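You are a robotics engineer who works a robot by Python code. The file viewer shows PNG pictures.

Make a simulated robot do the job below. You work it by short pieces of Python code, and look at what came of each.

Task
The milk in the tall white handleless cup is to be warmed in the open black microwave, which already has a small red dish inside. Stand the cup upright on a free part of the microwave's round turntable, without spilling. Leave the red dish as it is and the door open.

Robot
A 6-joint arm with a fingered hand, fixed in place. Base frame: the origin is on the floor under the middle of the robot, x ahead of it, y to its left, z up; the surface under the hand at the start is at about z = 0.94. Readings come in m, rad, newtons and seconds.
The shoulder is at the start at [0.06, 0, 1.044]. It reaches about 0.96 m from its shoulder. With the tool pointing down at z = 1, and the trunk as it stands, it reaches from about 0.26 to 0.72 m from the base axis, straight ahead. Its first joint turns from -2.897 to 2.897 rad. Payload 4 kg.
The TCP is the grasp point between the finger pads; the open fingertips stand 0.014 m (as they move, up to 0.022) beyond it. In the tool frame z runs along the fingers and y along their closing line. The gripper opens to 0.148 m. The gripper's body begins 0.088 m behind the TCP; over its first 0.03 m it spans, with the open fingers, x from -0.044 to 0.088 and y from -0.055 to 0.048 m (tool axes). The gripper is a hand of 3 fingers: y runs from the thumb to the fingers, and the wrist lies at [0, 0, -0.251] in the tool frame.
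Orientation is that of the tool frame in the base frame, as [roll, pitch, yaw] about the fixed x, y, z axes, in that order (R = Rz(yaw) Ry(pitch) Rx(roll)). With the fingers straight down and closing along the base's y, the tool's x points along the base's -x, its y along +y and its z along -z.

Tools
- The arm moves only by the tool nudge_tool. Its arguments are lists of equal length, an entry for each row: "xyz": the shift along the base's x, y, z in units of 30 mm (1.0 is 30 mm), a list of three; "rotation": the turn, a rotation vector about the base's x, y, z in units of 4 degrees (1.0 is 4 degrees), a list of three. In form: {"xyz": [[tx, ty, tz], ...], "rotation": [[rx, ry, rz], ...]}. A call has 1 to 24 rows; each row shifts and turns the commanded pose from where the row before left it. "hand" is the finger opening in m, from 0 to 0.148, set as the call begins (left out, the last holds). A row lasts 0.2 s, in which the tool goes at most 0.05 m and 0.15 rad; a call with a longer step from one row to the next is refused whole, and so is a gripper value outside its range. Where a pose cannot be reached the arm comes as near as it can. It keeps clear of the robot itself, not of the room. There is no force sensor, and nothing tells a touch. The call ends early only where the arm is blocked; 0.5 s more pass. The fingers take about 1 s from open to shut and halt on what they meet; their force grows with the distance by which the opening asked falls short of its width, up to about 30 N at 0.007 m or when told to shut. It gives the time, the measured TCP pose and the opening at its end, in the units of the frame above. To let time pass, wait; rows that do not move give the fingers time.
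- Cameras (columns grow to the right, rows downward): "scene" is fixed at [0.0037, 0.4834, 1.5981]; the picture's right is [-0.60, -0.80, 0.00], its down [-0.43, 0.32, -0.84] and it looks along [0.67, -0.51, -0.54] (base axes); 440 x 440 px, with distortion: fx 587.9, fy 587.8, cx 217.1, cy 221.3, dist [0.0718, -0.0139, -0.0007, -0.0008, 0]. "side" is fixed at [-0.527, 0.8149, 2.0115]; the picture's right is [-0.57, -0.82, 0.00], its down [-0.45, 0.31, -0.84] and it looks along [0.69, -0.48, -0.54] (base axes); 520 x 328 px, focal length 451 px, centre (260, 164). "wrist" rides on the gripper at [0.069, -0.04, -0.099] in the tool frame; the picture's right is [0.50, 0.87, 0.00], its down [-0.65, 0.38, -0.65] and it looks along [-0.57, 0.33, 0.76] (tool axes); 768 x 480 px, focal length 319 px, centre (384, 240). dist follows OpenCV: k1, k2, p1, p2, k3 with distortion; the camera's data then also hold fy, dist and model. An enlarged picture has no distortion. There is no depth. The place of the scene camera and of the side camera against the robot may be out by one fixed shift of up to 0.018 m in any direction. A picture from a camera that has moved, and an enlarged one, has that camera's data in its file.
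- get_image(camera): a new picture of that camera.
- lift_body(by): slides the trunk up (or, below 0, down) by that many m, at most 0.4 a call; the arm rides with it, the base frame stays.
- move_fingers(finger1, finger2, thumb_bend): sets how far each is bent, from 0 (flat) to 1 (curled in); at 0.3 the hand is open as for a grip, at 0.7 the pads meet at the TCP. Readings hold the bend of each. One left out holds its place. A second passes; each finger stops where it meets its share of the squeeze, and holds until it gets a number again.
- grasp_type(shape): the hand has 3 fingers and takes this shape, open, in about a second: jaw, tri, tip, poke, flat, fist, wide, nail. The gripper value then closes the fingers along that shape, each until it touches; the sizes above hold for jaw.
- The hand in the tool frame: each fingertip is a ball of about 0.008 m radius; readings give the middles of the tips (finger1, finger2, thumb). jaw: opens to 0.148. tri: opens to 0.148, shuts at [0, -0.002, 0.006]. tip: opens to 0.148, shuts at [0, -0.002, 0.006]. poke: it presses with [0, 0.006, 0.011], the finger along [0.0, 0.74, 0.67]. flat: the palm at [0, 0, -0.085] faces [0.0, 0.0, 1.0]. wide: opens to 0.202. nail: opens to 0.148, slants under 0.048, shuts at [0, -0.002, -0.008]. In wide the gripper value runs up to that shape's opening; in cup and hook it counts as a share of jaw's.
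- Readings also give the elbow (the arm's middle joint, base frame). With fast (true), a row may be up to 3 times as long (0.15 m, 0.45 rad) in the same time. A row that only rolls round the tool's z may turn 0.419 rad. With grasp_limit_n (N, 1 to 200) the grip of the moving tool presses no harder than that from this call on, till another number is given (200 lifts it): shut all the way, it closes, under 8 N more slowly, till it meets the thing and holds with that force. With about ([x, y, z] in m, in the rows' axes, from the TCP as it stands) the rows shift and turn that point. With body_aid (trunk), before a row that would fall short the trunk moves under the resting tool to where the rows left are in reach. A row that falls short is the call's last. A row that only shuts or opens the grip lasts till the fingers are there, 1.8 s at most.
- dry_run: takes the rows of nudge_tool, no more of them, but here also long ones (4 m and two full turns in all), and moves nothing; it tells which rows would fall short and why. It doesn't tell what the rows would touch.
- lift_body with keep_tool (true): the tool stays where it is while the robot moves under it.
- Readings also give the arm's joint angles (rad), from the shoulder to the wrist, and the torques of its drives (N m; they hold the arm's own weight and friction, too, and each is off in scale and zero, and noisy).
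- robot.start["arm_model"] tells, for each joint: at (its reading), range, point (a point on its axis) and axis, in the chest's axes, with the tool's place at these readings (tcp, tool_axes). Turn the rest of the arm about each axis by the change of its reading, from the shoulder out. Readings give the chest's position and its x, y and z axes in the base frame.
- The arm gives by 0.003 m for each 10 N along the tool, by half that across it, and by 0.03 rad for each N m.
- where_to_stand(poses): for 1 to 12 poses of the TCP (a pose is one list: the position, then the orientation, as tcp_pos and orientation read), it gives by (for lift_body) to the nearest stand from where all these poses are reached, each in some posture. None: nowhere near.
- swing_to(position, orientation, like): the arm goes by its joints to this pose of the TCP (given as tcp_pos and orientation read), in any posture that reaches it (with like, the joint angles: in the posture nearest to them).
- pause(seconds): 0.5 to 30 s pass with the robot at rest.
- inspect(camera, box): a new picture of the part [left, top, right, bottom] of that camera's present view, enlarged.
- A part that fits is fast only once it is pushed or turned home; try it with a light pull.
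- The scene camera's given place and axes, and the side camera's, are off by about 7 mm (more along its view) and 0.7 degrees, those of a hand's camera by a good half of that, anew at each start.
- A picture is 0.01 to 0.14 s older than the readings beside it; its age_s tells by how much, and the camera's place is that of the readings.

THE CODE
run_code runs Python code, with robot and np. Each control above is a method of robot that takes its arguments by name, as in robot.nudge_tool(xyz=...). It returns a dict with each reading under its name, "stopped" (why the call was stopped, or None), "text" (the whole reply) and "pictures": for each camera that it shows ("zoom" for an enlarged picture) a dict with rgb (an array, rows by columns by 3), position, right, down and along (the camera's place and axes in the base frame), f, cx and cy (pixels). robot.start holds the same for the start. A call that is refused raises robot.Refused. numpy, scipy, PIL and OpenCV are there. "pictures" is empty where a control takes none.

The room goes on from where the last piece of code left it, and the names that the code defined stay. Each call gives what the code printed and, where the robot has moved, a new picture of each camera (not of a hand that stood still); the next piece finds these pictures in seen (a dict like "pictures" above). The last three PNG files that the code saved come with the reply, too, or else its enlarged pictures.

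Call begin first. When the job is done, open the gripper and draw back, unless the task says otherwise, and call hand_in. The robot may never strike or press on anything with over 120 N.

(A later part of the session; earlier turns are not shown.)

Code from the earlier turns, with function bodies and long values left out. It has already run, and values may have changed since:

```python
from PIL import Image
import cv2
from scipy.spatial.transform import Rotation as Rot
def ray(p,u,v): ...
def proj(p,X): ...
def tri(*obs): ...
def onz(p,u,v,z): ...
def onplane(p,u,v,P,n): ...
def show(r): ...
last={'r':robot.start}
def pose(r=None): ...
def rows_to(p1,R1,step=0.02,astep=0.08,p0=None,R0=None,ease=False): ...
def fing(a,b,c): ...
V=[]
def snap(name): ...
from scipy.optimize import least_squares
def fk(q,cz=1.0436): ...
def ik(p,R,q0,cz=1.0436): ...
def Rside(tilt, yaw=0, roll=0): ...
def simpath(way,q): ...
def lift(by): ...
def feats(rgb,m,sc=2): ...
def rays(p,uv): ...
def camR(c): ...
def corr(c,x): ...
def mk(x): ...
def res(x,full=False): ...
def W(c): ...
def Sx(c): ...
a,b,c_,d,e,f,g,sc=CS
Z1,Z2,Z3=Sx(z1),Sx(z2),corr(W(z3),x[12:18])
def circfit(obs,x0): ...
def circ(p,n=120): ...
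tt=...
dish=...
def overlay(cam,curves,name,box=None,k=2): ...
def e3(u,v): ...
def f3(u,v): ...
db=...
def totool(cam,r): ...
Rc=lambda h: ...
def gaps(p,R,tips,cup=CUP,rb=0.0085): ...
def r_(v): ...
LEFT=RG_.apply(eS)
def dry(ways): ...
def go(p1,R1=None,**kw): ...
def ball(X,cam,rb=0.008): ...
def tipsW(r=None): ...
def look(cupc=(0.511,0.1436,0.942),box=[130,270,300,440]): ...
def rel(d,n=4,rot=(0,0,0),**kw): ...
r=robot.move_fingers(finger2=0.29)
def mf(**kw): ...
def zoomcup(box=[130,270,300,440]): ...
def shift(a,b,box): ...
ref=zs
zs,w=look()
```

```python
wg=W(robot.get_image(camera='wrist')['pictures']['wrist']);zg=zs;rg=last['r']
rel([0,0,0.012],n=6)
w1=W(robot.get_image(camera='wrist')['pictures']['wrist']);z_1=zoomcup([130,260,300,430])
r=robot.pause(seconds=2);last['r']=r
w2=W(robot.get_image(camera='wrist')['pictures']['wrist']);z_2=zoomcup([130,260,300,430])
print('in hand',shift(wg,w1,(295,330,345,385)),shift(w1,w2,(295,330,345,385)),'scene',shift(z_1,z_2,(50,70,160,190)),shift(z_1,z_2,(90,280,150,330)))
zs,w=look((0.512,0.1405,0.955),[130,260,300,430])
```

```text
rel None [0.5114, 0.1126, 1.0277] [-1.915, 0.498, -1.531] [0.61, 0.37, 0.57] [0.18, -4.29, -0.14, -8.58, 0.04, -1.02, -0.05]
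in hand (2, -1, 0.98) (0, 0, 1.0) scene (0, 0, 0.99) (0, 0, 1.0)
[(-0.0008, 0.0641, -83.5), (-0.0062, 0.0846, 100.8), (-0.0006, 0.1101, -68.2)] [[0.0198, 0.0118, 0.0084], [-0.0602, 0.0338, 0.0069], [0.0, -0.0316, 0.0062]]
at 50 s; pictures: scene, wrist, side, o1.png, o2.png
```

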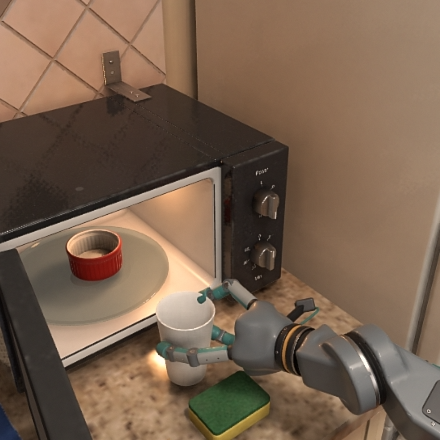

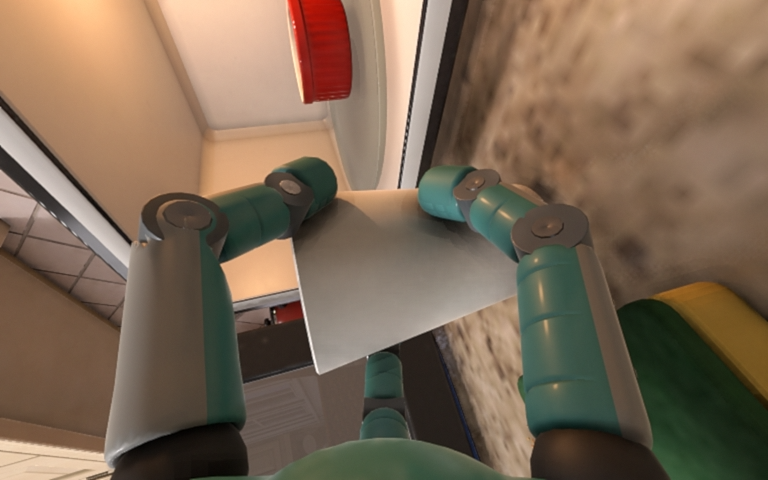

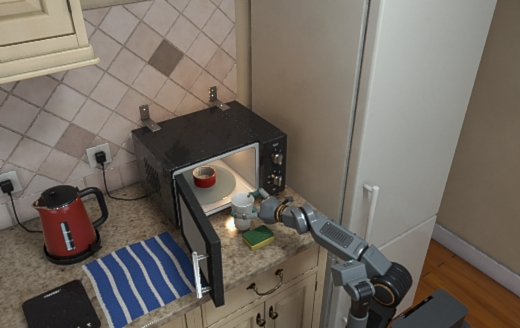

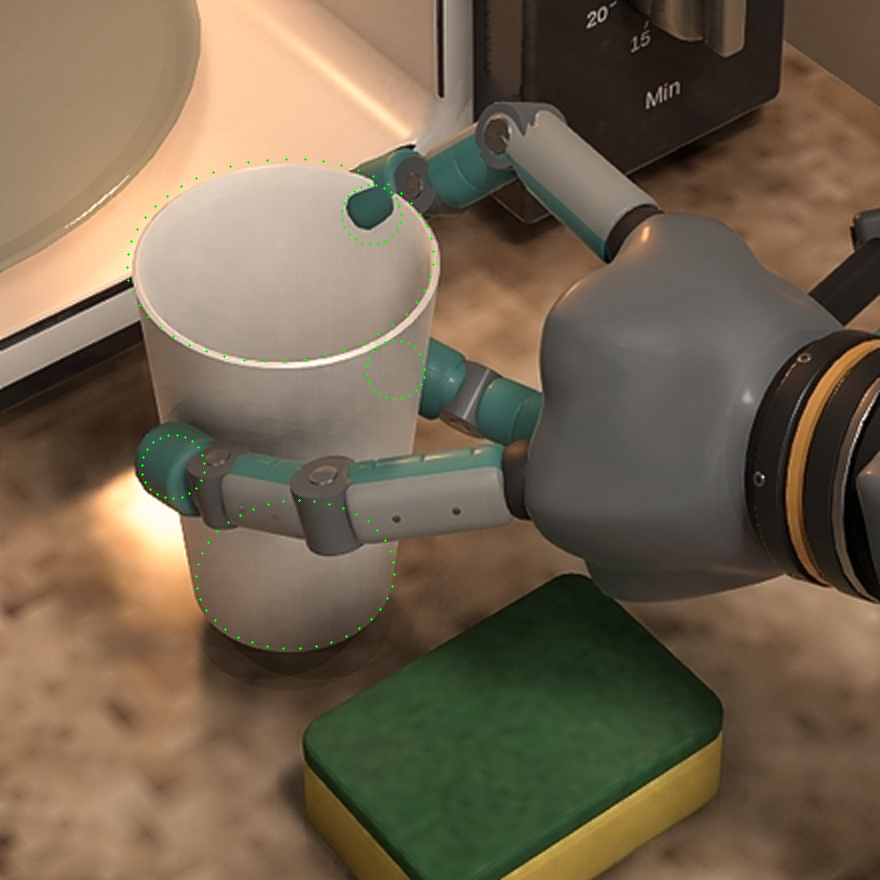

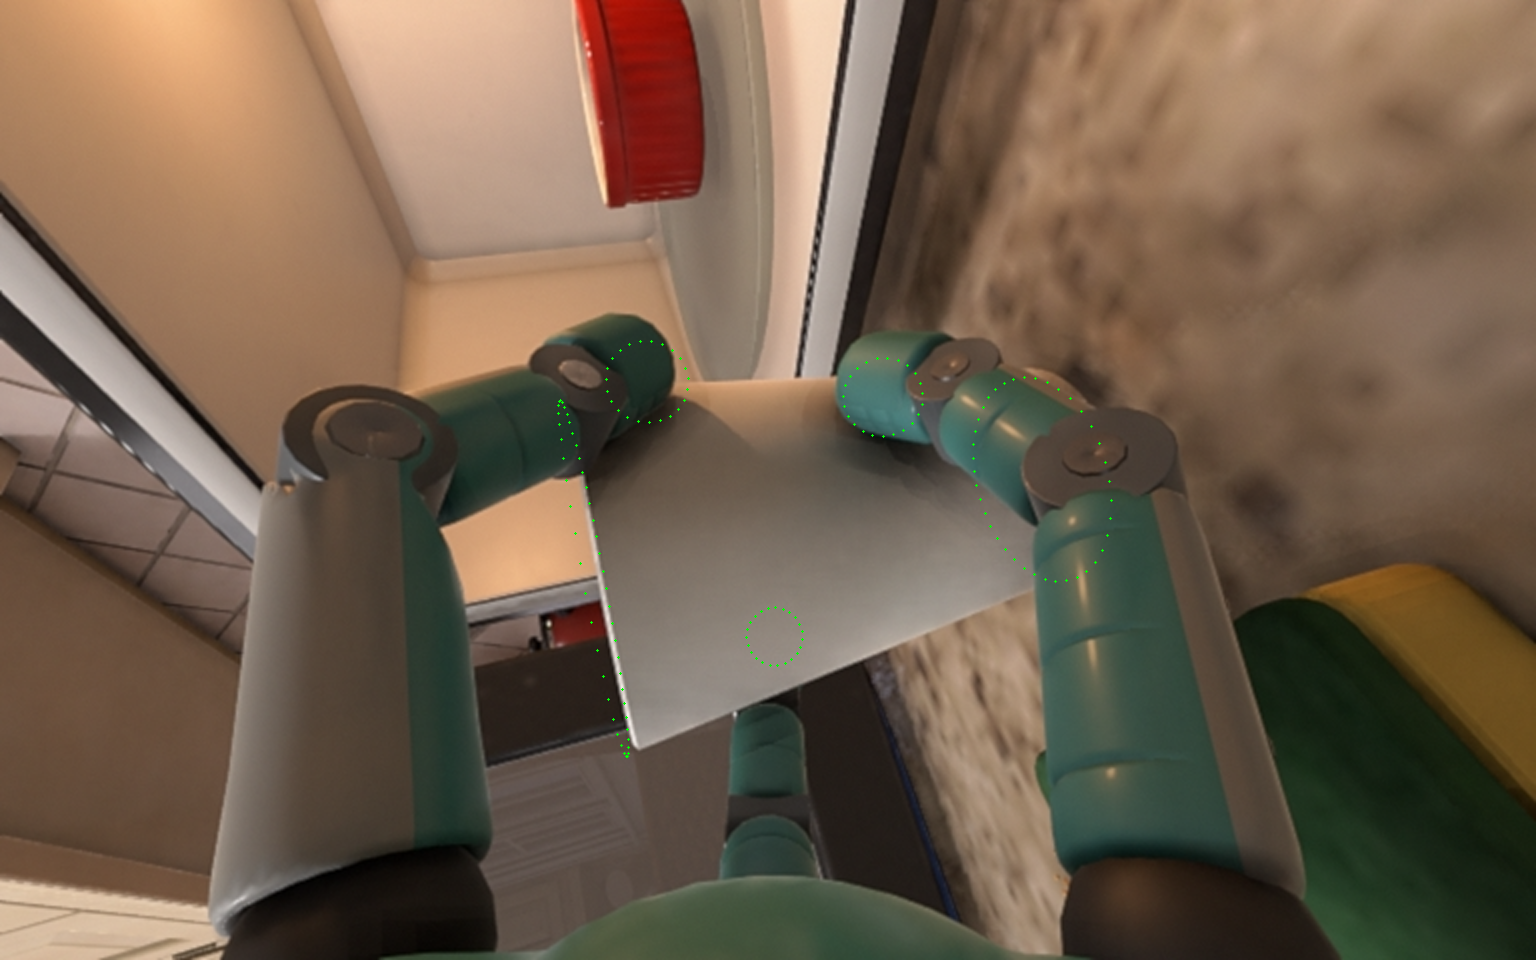

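```python
rel([0,0.005,0.06],n=12)
w3=W(robot.get_image(camera='wrist')['pictures']['wrist'])
print('in hand',shift(w2,w3,(303,335,345,368)),last['r']['fingertips'])
z4=zoomcup([130,230,270,370]);Image.fromarray(z4['rgb']).resize((880,880),Image.BICUBIC).save('o1.png')
z5=W(robot.inspect(camera='wrist',box=[260,150,580,390])['pictures']['zoom']);Image.fromarray(z5['rgb']).resize((1536,960),Image.BICUBIC).save('o2.png')
```

```text
rel None [0.5116, 0.1183, 1.0886] [-1.915, 0.498, -1.531] [0.61, 0.37, 0.57] [0.5, -4.15, -0.12, -7.97, 0.01, -1.03, -0.04]
in hand (0, 0, 0.99) [[0.0198, 0.0118, 0.0084], [-0.0602, 0.0338, 0.0069], [0.0, -0.0316, 0.0062]]
at 52 s; pictures: scene, wrist, side, o1.png, o2.png
```

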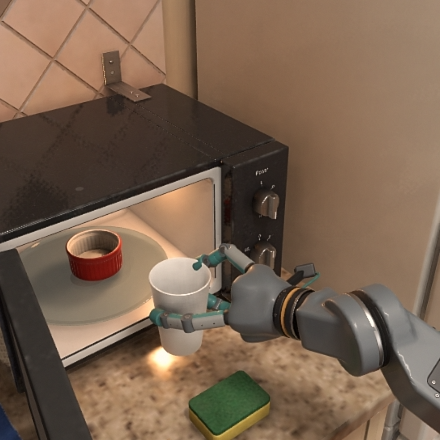

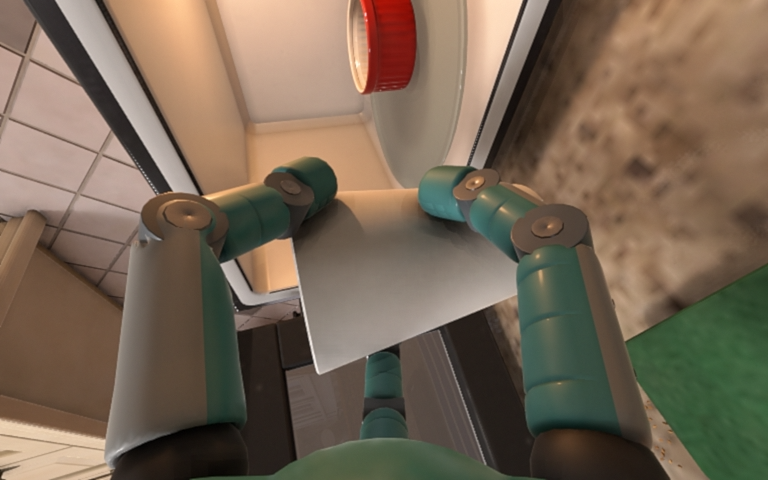

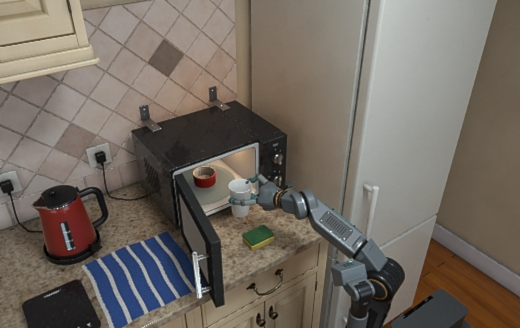

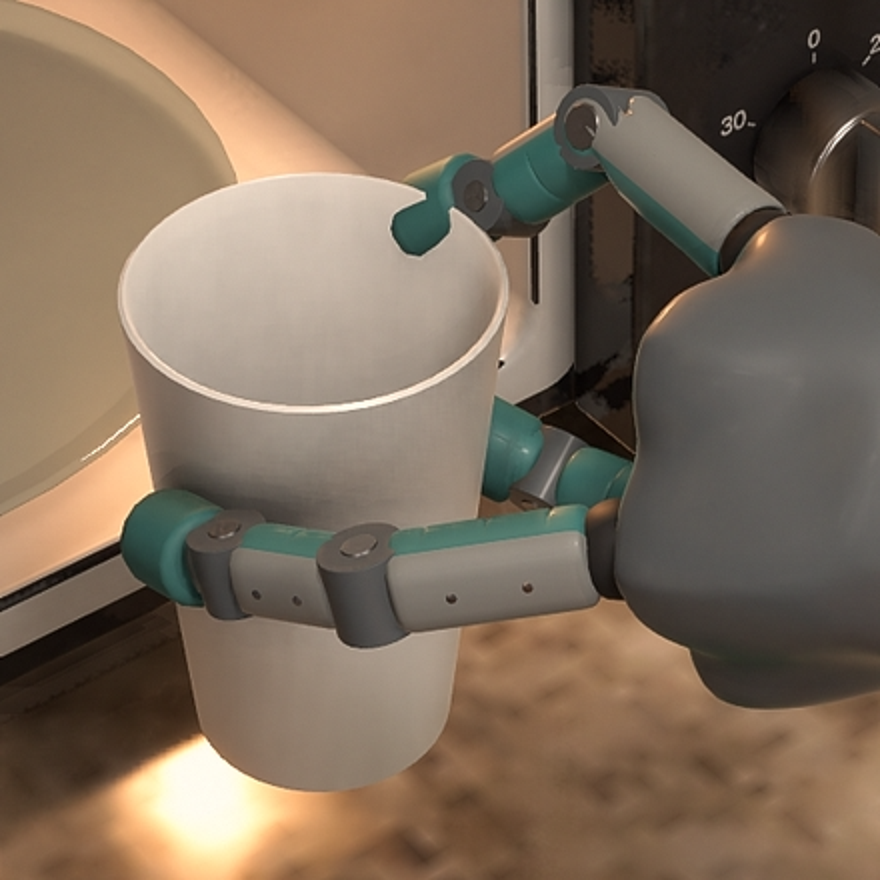

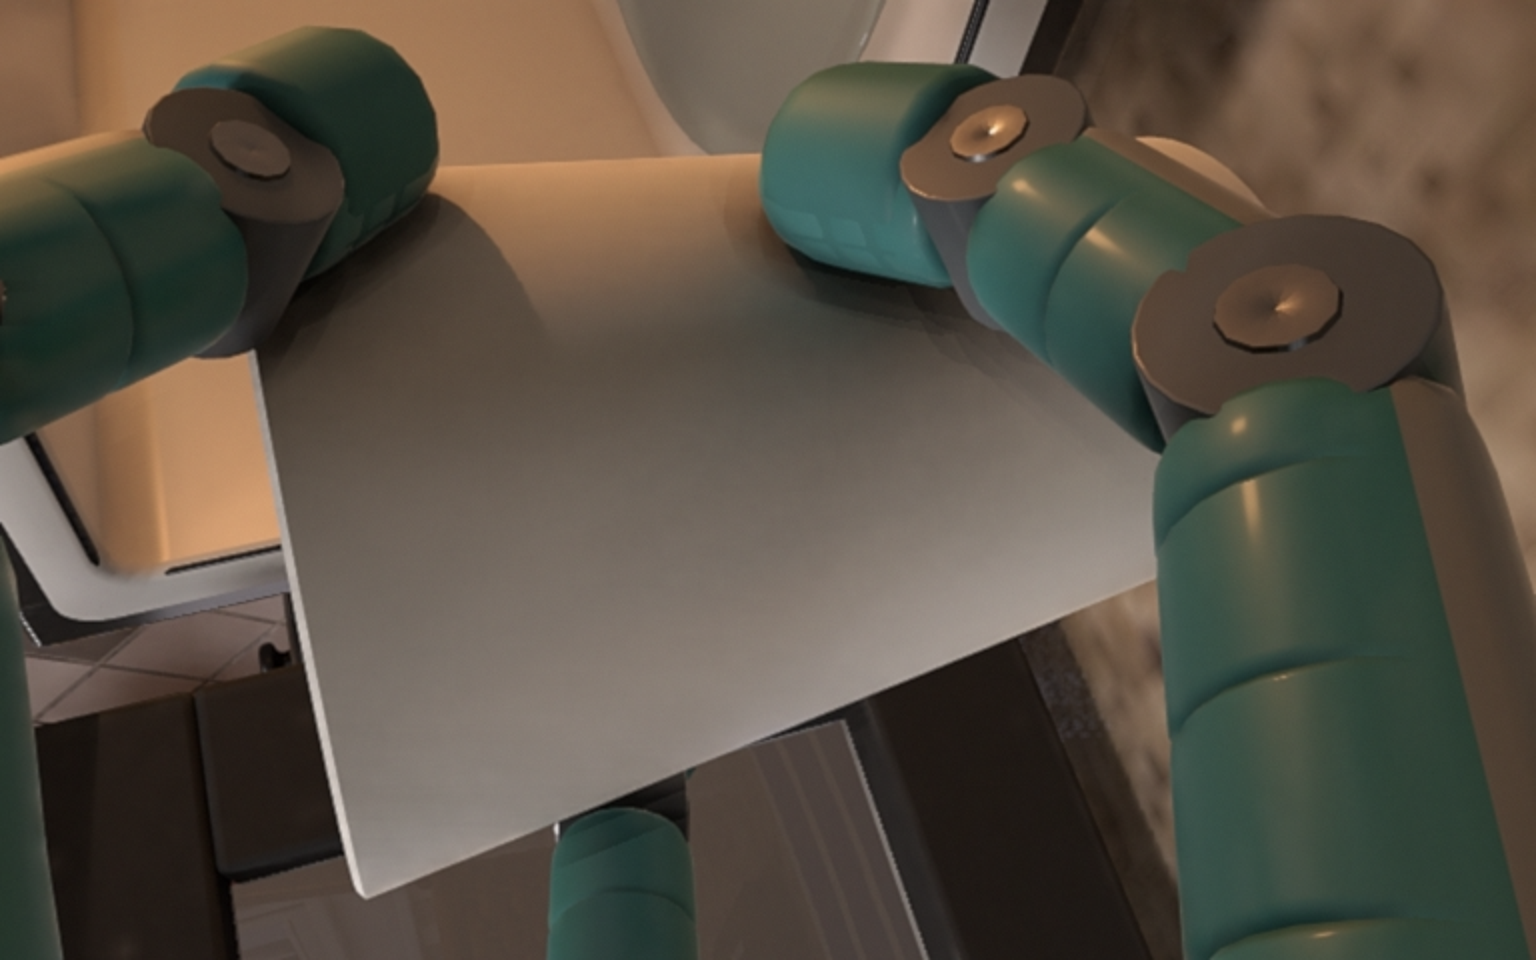

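```python
from scipy.spatial import ConvexHull
def cupcircles(v,shape,n=180):
    H,r0,r1=shape;Rr=Rot.from_rotvec([v[3],v[4],0]);t=np.linspace(0,2*np.pi,n,endpoint=False)
    c=np.c_[np.cos(t),np.sin(t),0*t]
    return v[:3]+Rr.apply(c*r0),v[:3]+Rr.apply(c*r1+[0,0,H])
def hulld(P,uv):
    eq=ConvexHull(P).equations;return (np.array(uv)@eq[:,:2].T+eq[:,2]).max(1)
def cupres(v,shape,obs):
    B,T=cupcircles(v,shape);o=[]
    for cam,sil,rimp in obs:
        k=np.linalg.norm(v[:3]+[0,0,.06]-cam['position'])/cam['f']*1000
        if len(sil): o+=list(hulld(proj(cam,np.r_[B,T]),sil)*k)
        if len(rimp): o+=list(hulld(proj(cam,T),rimp)*k)
    return np.array(o)
obs0=[(Z1,[(108,270),(132,375),(288,250),(275,372),(200,415),(150,402),(255,398)],[(83,150),(300,138),(195,71),(185,218)]),
(f,[f3(620,307),f3(900,103),f3(990,70),f3(1100,170),f3(850,545),f3(955,412)],[f3(550,390),f3(760,612)]),
(e,[e3(740,243),e3(850,52),e3(925,17),e3(1007,105),e3(995,270)],[e3(696,330),e3(845,463)]),
(W(V[-1]['w']),[(325,218),(415,211),(340,381),(430,347),(520,308)],[(296,240),(310,320)])]
s0=least_squares(lambda u:cupres(np.r_[u[:2],0.942,0,0],u[2:],obs0),[0.511,0.1436,0.115,0.0275,0.0395],x_scale=0.01,diff_step=1e-4,loss='soft_l1',f_scale=0.5);print(s0.x,np.abs(s0.fun).mean());SH=s0.x[2:]
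def fitcup(obs,v0):
    s=least_squares(lambda u:cupres(u-[0,0,0,1,1],SH,obs),np.array(v0)+[0,0,0,1,1],x_scale=[.01,.01,.01,.1,.1],diff_step=1e-4,loss='soft_l1',f_scale=0.5);v=s.x-[0,0,0,1,1]
    print('base',v[:3],'lean deg (rx,ry)',np.degrees(v[3:]),'res mm',np.abs(s.fun).mean().round(2));return v
fitcup(obs0,[0.511,0.1436,0.942,0,0])
h=lambda L:[(u/2,v/2) for u,v in L]
obs1=[(z4,h([(150,480),(190,660),(487,440),(458,660),(330,791),(230,765),(420,755)]),h([(118,295),(508,292),(315,173),(305,413)])),
(z5,h([(450,166),(750,155),(400,884),(750,746),(1150,581),(1160,137),(1230,170),(1270,212)]),h([(252,355),(290,585),(355,885)]))]
v1=fitcup(obs1,[0.512,0.146,1.013,0,0]);print(pose()[0])
overlay(z4,cupcircles(v1,SH,60),'o1.png');overlay(z5,cupcircles(v1,SH,90),'o2.png',k=1)
```

```text
[0.5115 0.1446 0.1142 0.0285 0.0398] 0.48107830018658126
base [0.5118 0.1444 0.9421] lean deg (rx,ry) [-0.1967 -0.2578] res mm 0.46
base [0.5145 0.1452 1.0145] lean deg (rx,ry) [ 0.6618 -0.3388] res mm 0.57
[0.5116 0.1183 1.0886]
at 52 s; pictures: o1.png, o2.png
```

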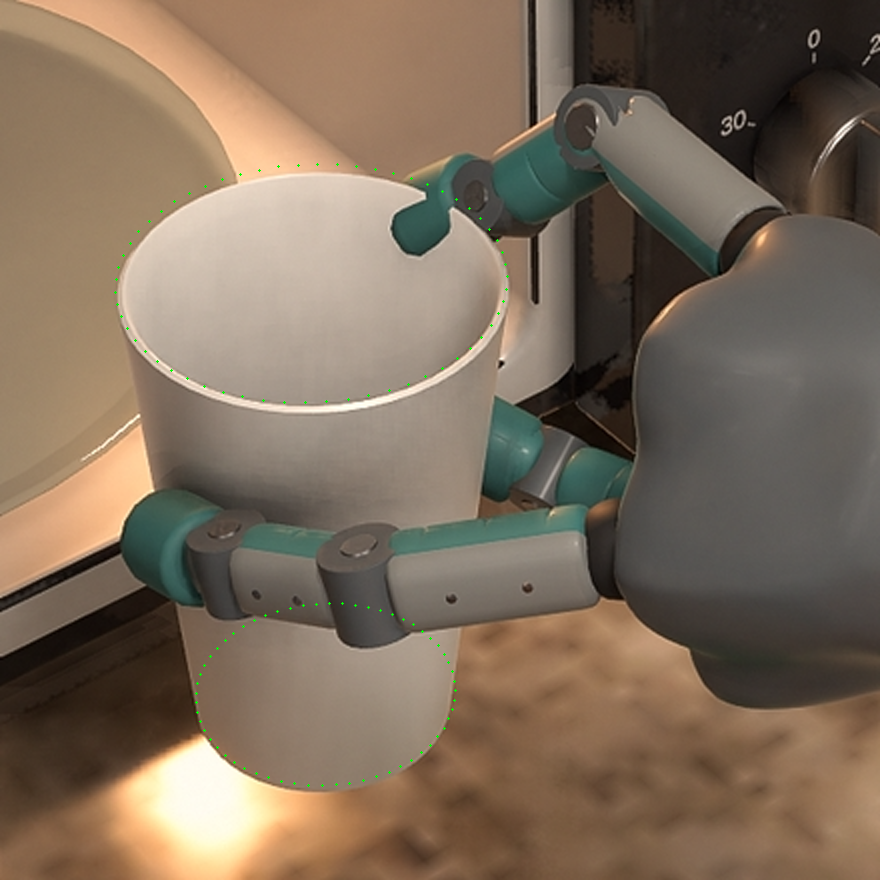

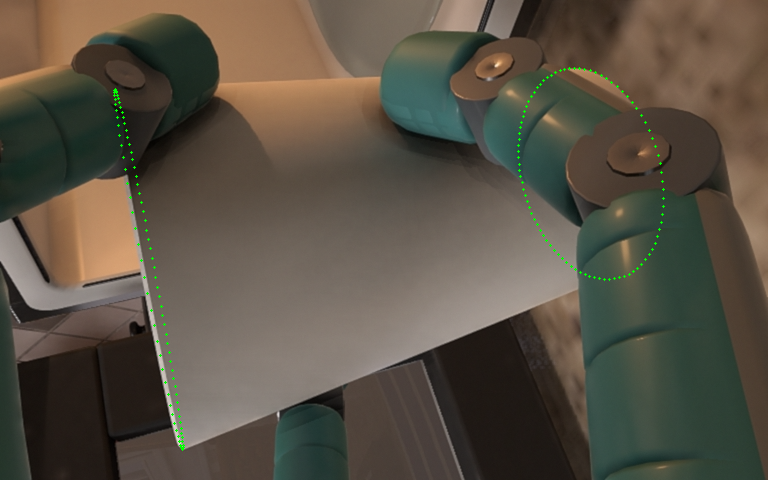

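```python
OFF=np.array([0.002,0.0275,-0.075]);TGT=np.array([0.697,0.212])
p,R=pose();RC=Rot.from_rotvec(np.radians([-0.6,0.1,0]))*R
P1=np.array([0.575,TGT[1]-OFF[1],1.086]);P2=np.array([TGT[0]-OFF[0],TGT[1]-OFF[1],1.084])
dry([(P1,RC),(P2,RC),(P2-[0,0,0.02],RC)])
go(P1,RC,step=0.01,ease=True)
w4=W(robot.get_image(camera='wrist')['pictures']['wrist'])
print('in hand',shift(w2,w4,(303,335,345,368)),last['r']['fingertips'])
def cupnow(): return np.r_[pose()[0]+OFF,0,0]
zs=zoomcup([30,180,260,410]);overlay(zs,list(cupcircles(cupnow(),SH,50))+[circ([*TGT,0.993,0.0285],40),circ(tt,90)],'o1.png')
```

```text
every row is in reach
fingertips at the last pose, as now bent (base frame): [[0.698, 0.173, 1.042], [0.686, 0.253, 1.062], [0.711, 0.172, 1.088]]
at [0.5744 0.1841 1.0843] [-1.909  0.49  -1.531] err [-0.0006 -0.0004 -0.0017] 0.0083 q [-0.449, -0.031, 0.0, 1.29, -0.588, 0.763, -2.436] chest z 0.6338
in hand (0, 0, 0.75) [[0.0198, 0.0118, 0.0084], [-0.0602, 0.0338, 0.0069], [0.0, -0.0316, 0.0062]]
at 56 s; pictures: scene, wrist, side, o1.png
```

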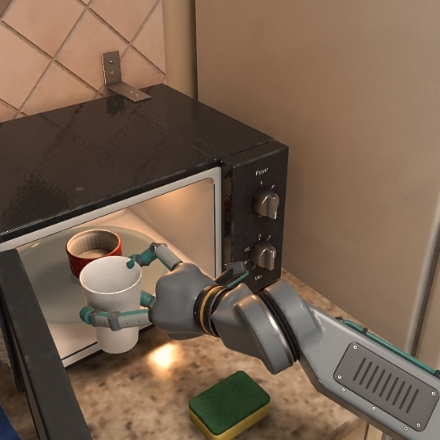

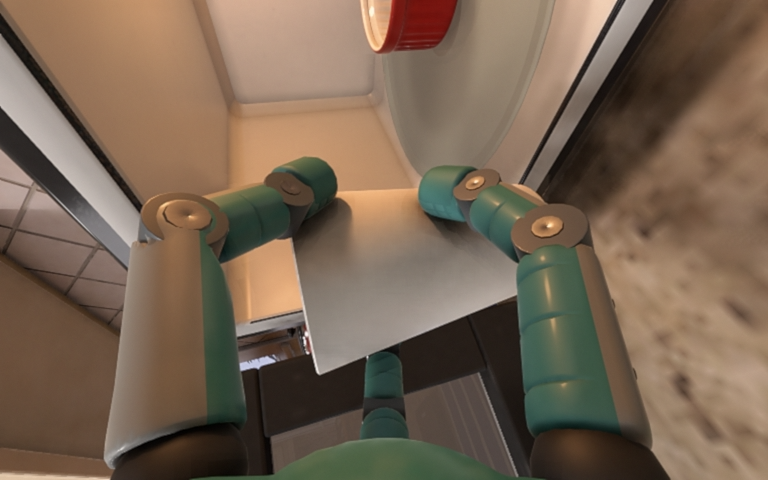

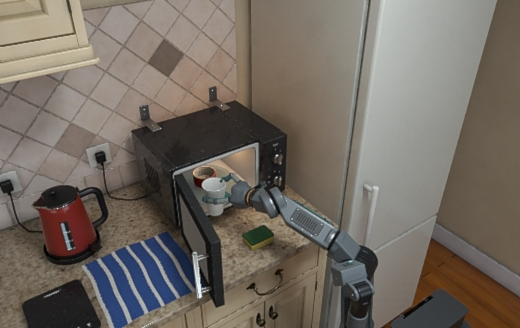

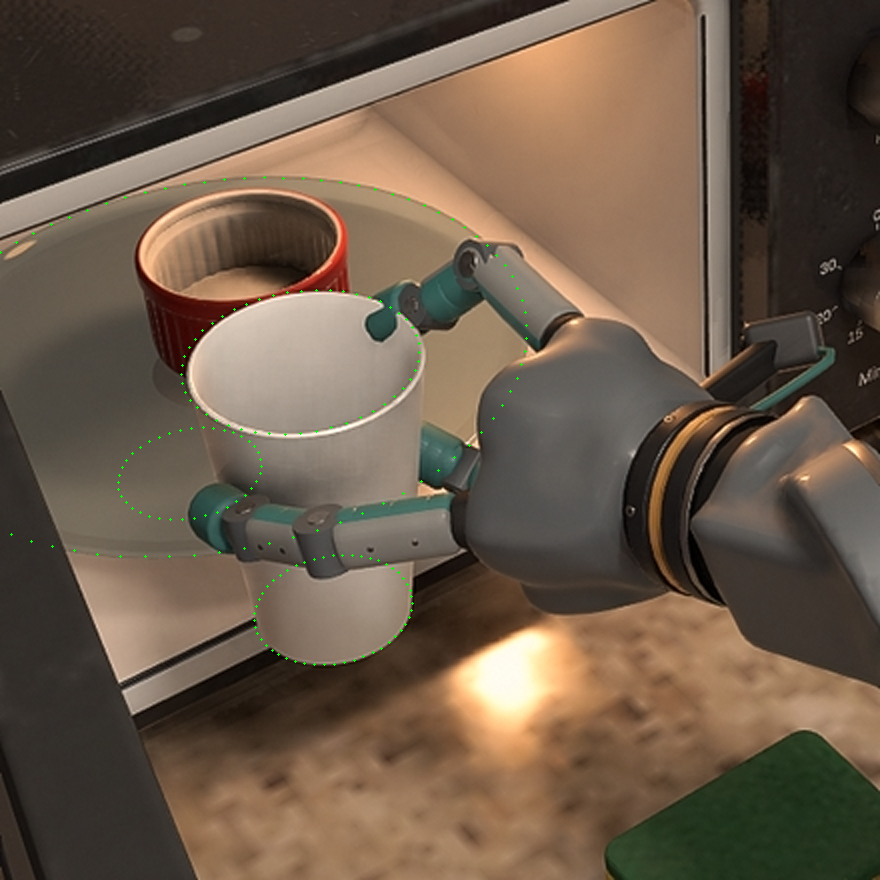

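```python
rel([0.065,0,0.001],n=12)
w4=W(robot.get_image(camera='wrist')['pictures']['wrist'])
print('in hand',shift(w2,w4,(308,350,345,372)),last['r']['fingertips'],cupnow())
zs=zoomcup([10,170,240,400]);overlay(zs,list(cupcircles(cupnow(),SH,50))+[circ([*TGT,0.993,0.0285],40),circ(tt,90)],'o1.png')
z=robot.inspect(camera='side',box=[165,135,295,235])['pictures']['zoom'];Image.fromarray(z['rgb']).resize((1040,656),Image.BICUBIC).save('o2.png')
```

```text
rel None [0.6385, 0.185, 1.0862] [-1.911, 0.488, -1.534] [0.61, 0.37, 0.57] [-0.4, -13.1, -0.24, -7.38, -0.23, -1.1, 0.01]
in hand (15, -7, 0.42) [[0.0198, 0.0118, 0.0084], [-0.0602, 0.0338, 0.0069], [0.0, -0.0316, 0.0062]] [0.6405 0.2125 1.0112 0.     0.    ]
at 59 s; pictures: scene, wrist, side, o1.png, o2.png
```

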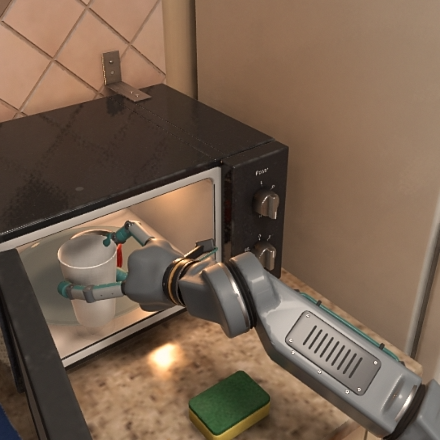

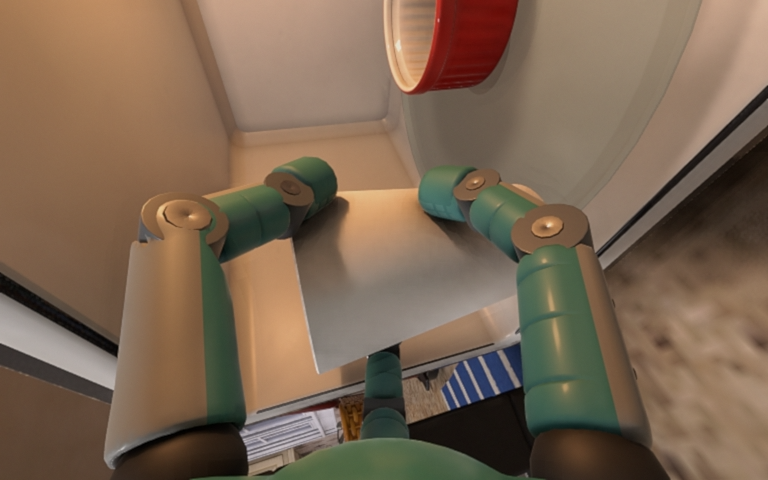

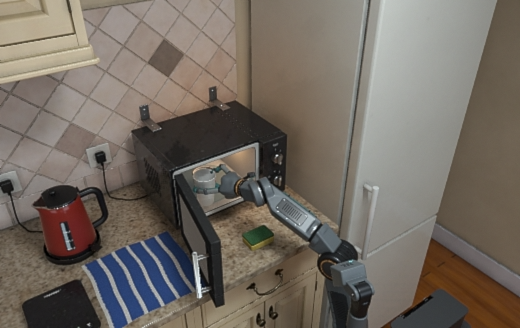

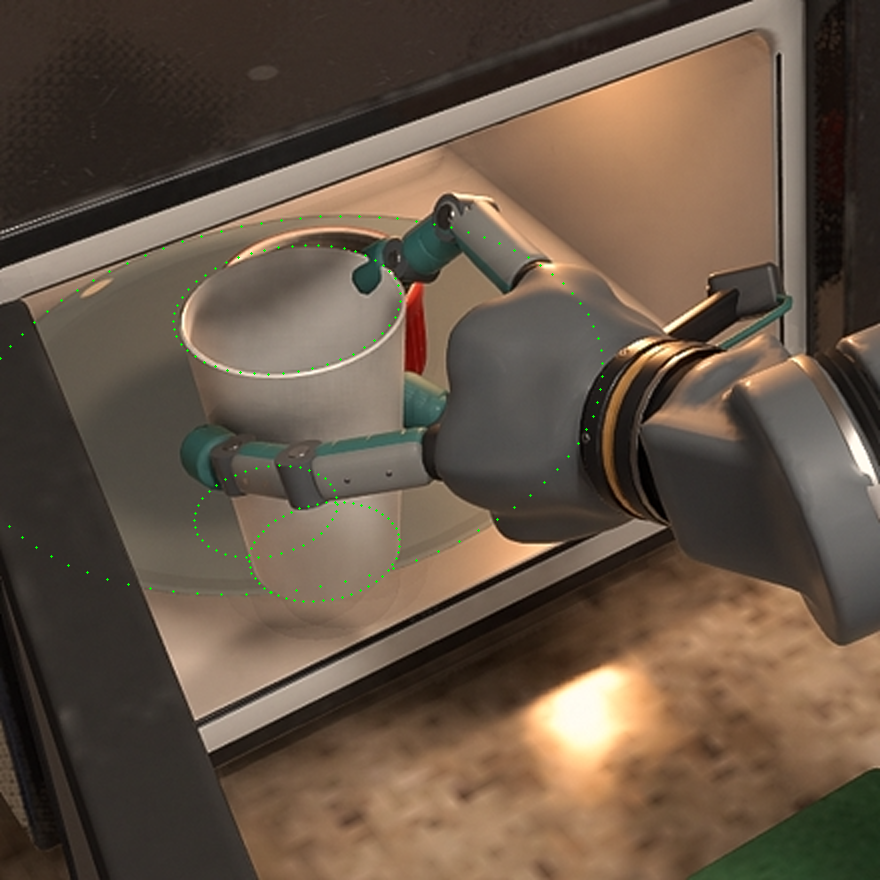

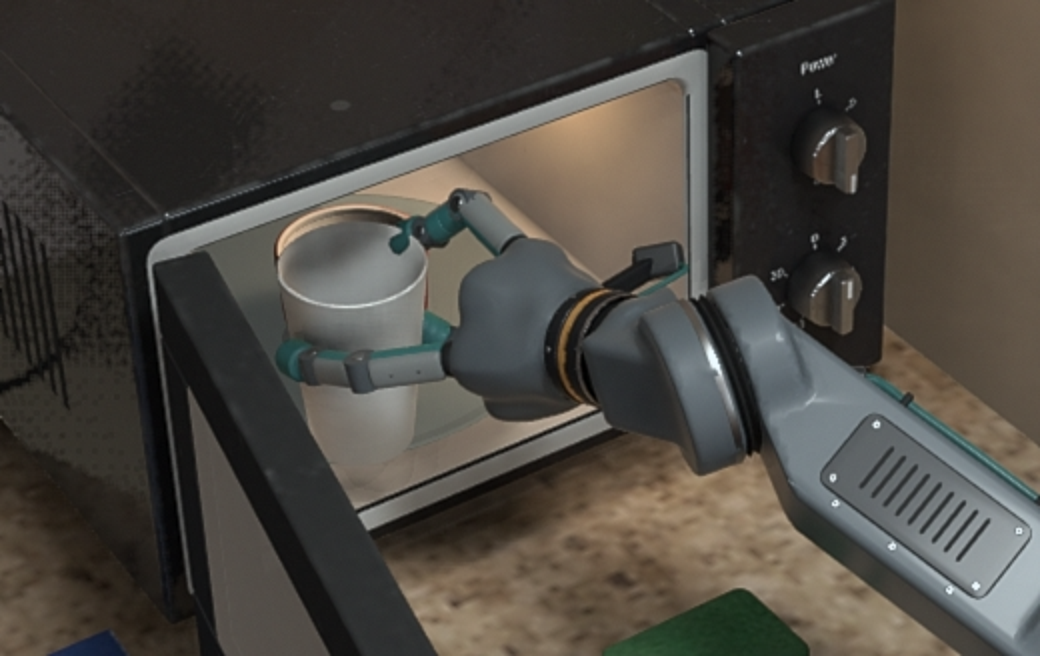

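```python
c=cupnow()
rel([TGT[0]-c[0],TGT[1]-c[1],-0.002],n=12)
print(last['r']['fingertips'],cupnow())
zs=zoomcup([0,190,170,360]);overlay(zs,list(cupcircles(cupnow(),SH,50))+[circ([*TGT,0.993,0.0285],40),circ(tt,120),circ(dish,50)],'o1.png')
w=W(robot.get_image(camera='wrist')['pictures']['wrist']);overlay(w,list(cupcircles(cupnow(),SH,50))+[circ([*TGT,0.993,0.0285],40),circ(tt,200),circ(dish,80),circ(db,80)],'o2.png')
```

```text
rel None [0.6965, 0.1839, 1.0859] [-1.912, 0.488, -1.534] [0.61, 0.37, 0.57] [-0.17, -15.36, -0.19, -7.7, -0.16, -1.04, -0.02]
[[0.0198, 0.0118, 0.0084], [-0.0602, 0.0338, 0.0069], [0.0, -0.0316, 0.0062]] [0.6985 0.2114 1.0109 0.     0.    ]
at 62 s; pictures: scene, wrist, side, o1.png, o2.png
```

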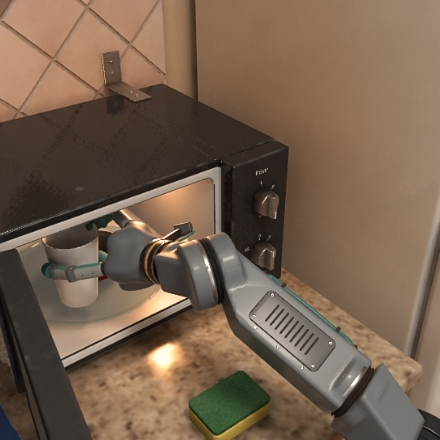

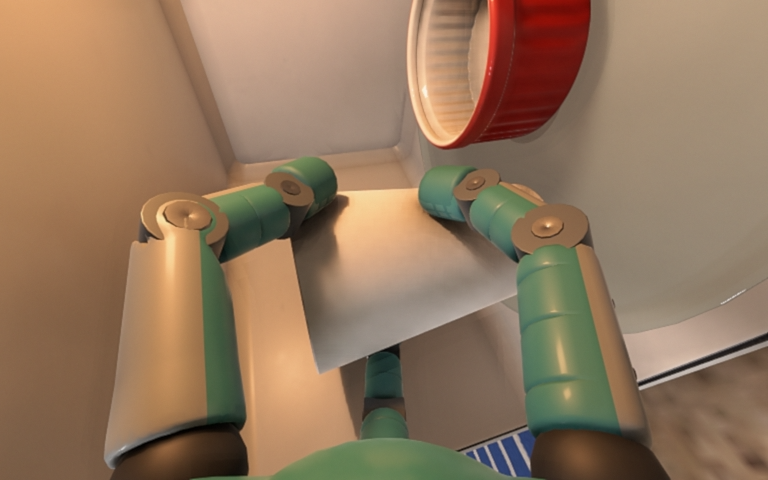

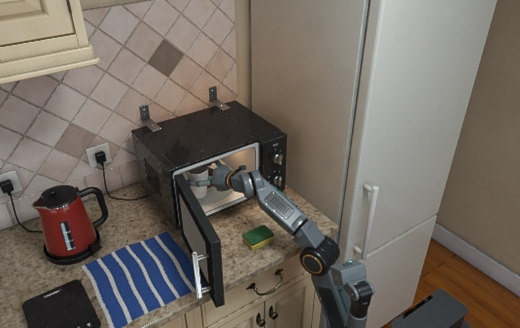

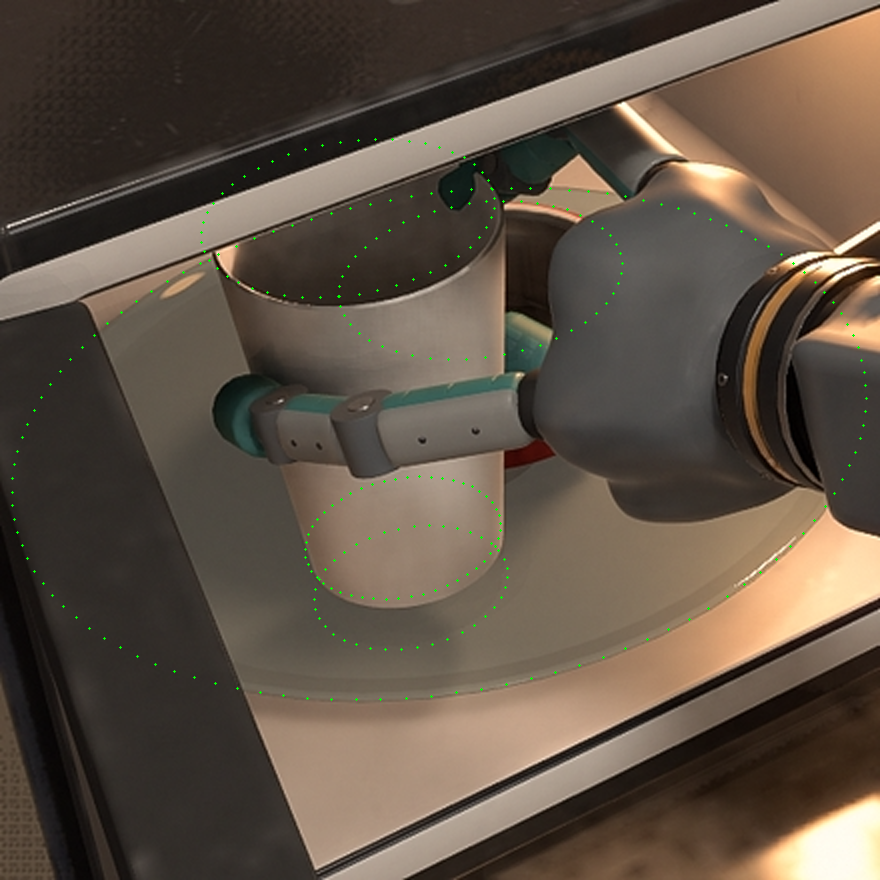

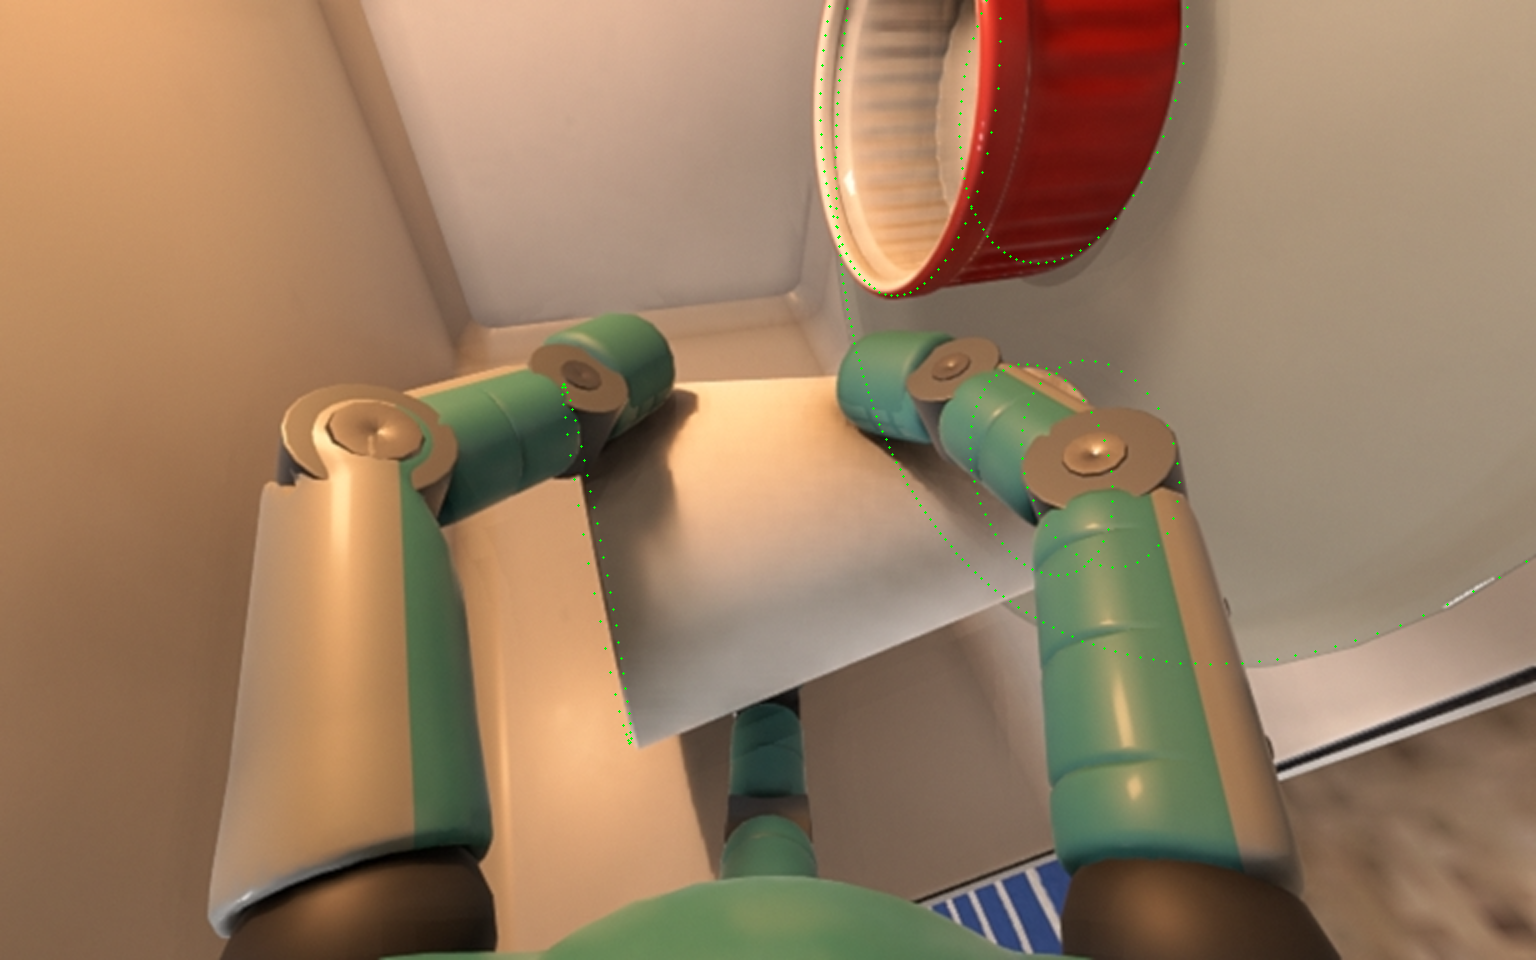

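```python
BOX=[40,230,130,320]
def subshift(a,b,box,m_=25):
    ga=cv2.cvtColor(a['rgb'],cv2.COLOR_RGB2GRAY).astype(np.float32);gb=cv2.cvtColor(b['rgb'],cv2.COLOR_RGB2GRAY).astype(np.float32)
    ga=cv2.GaussianBlur(ga,(0,0),1)-cv2.GaussianBlur(ga,(0,0),6);gb=cv2.GaussianBlur(gb,(0,0),1)-cv2.GaussianBlur(gb,(0,0),6)
    l,t,r,bt=box;m=cv2.matchTemplate(gb[t-m_:bt+m_,l-m_:r+m_],ga[t:bt,l:r],cv2.TM_CCOEFF_NORMED);j,i=np.unravel_index(m.argmax(),m.shape)
    def pk(a,b,c): return 0.5*(a-c)/(a-2*b+c)
    try: return (round(float(i-m_+pk(*m[j,i-1:i+2])),1),round(float(j-m_+pk(*m[j-1:j+2,i])),1),round(float(m.max()),2))
    except: return None
rel([0.0015,0,-0.011],n=6)
za=zoomcup(BOX);Image.fromarray(za['rgb']).resize((880,880),Image.BICUBIC).save('o1.png');print(cupnow(),last['r']['fingertips'])
wa=W(robot.inspect(camera='wrist',box=[400,100,640,250])['pictures']['zoom']);Image.fromarray(wa['rgb']).save('o2.png')
```

```text
rel None [0.6979, 0.1842, 1.0739] [-1.912, 0.488, -1.534] [0.61, 0.37, 0.57] [0.16, -16.25, -0.11, -7.36, 0.02, -1.18, 0.0]
[0.6999 0.2117 0.9989 0.     0.    ] [[0.0198, 0.0118, 0.0084], [-0.0602, 0.0338, 0.0069], [0.0, -0.0316, 0.0062]]
at 63 s; pictures: scene, wrist, side, o1.png, o2.png
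```

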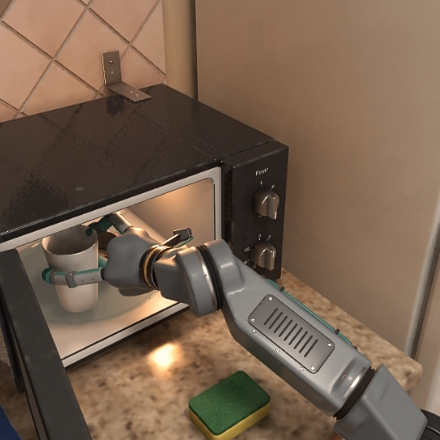

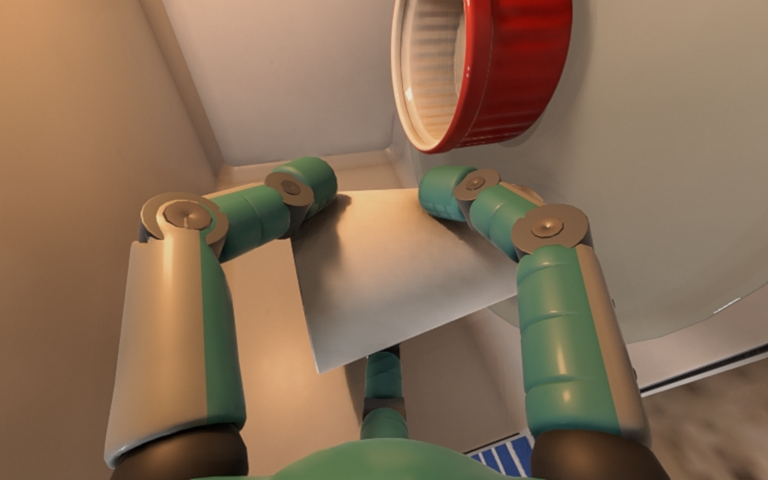

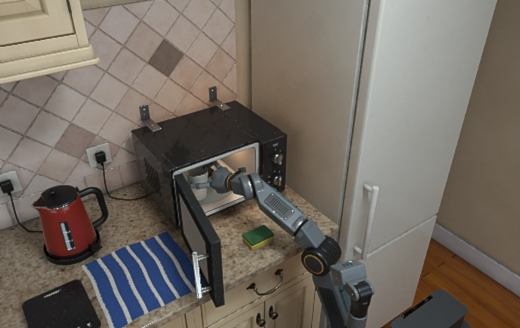

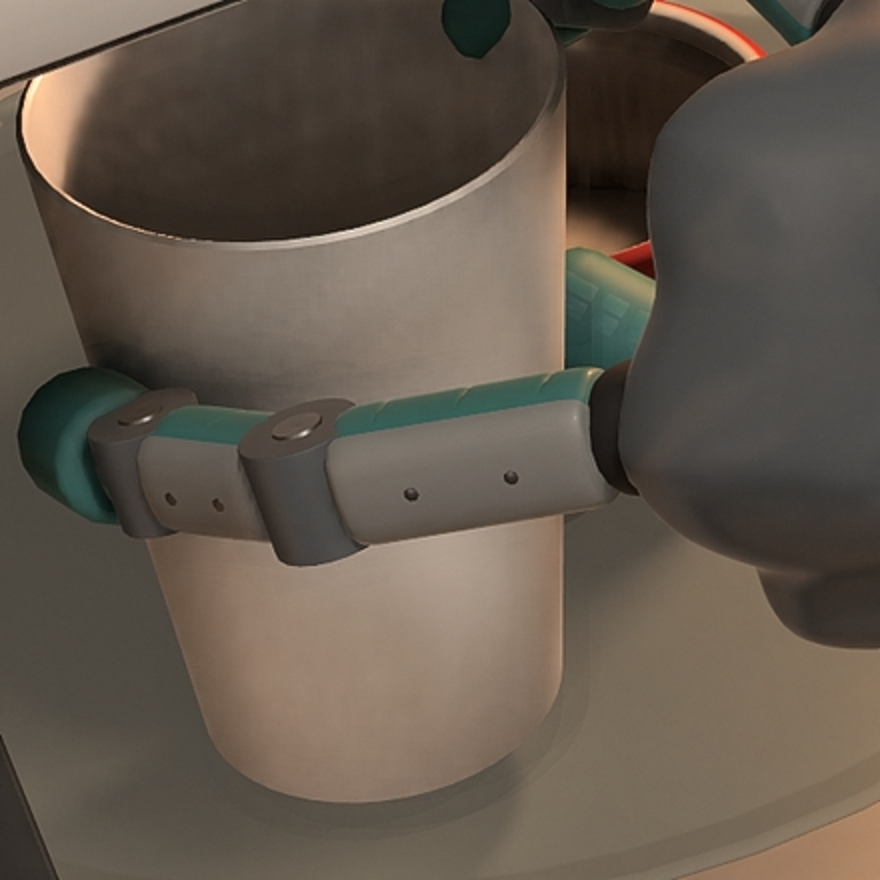

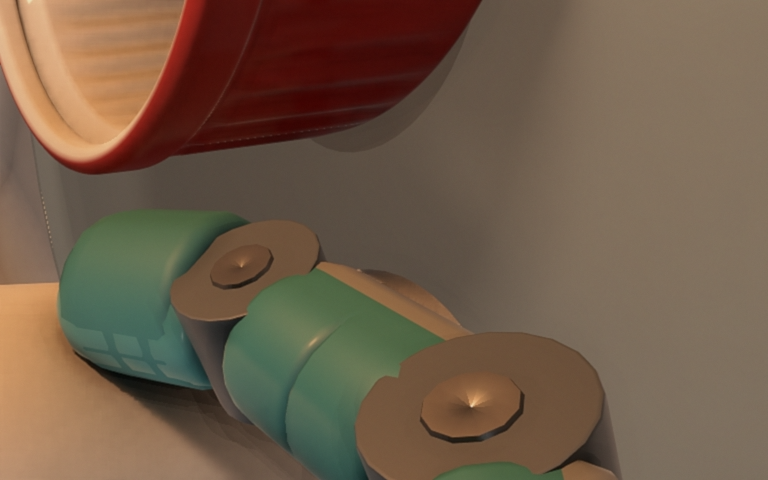

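```python
prev=za
def stepdown(dz):
    global prev
    rel([0,0,-dz],n=3)
    z=zoomcup(BOX)
    cb=subshift(prev,z,(95,350,290,410));cr=subshift(prev,z,(40,80,260,135));pl=subshift(prev,z,(305,240,412,335))
    print('   base',cb,'rim',cr,'palm',pl,last['r']['fingertips']);prev=z
    return cb,cr,pl
for k in range(4):
    cb,cr,pl=stepdown(0.002)
    if cr is None or pl is None or cr[1]<0.55*pl[1] or cr[1]<1.5: break
Image.fromarray(prev['rgb']).resize((880,880),Image.BICUBIC).save('o1.png');print(cupnow())
```

```text
rel None [0.6973, 0.1845, 1.0702] [-1.911, 0.488, -1.532] [0.61, 0.37, 0.57] [0.07, -16.24, -0.13, -7.49, -0.06, -1.19, 0.05]
   base (1.6, 5.9, 0.96) rim (1.9, 7.0, 0.99) palm (1.5, 7.2, 0.98) [[0.0198, 0.0118, 0.0084], [-0.0602, 0.0338, 0.0069], [0.0, -0.0316, 0.0062]]
rel None [0.6966, 0.1834, 1.07] [-1.911, 0.488, -1.532] [0.61, 0.37, 0.57] [-0.01, -15.29, -0.25, -6.82, 0.01, -0.92, 0.0]
   base (0.4, 1.6, 0.96) rim (0.1, 1.7, 0.97) palm (0.5, 1.9, 0.98) [[0.0198, 0.0118, 0.0084], [-0.0602, 0.0338, 0.0069], [0.0, -0.0316, 0.0062]]
rel None [0.6959, 0.1832, 1.0685] [-1.911, 0.489, -1.53] [0.62, 0.37, 0.57] [-0.27, -13.73, -0.05, -5.42, 0.04, -0.32, 0.02]
   base (0.2, 0.8, 0.98) rim (-1.1, -1.0, 1.0) palm (0.6, 5.1, 0.98) [[0.0188, 0.0107, 0.0063], [-0.0606, 0.0321, 0.0069], [0.0001, -0.0322, 0.0056]]
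[0.6979 0.2107 0.9935 0.     0.    ]
at 66 s; pictures: scene, wrist, side, o1.png
```

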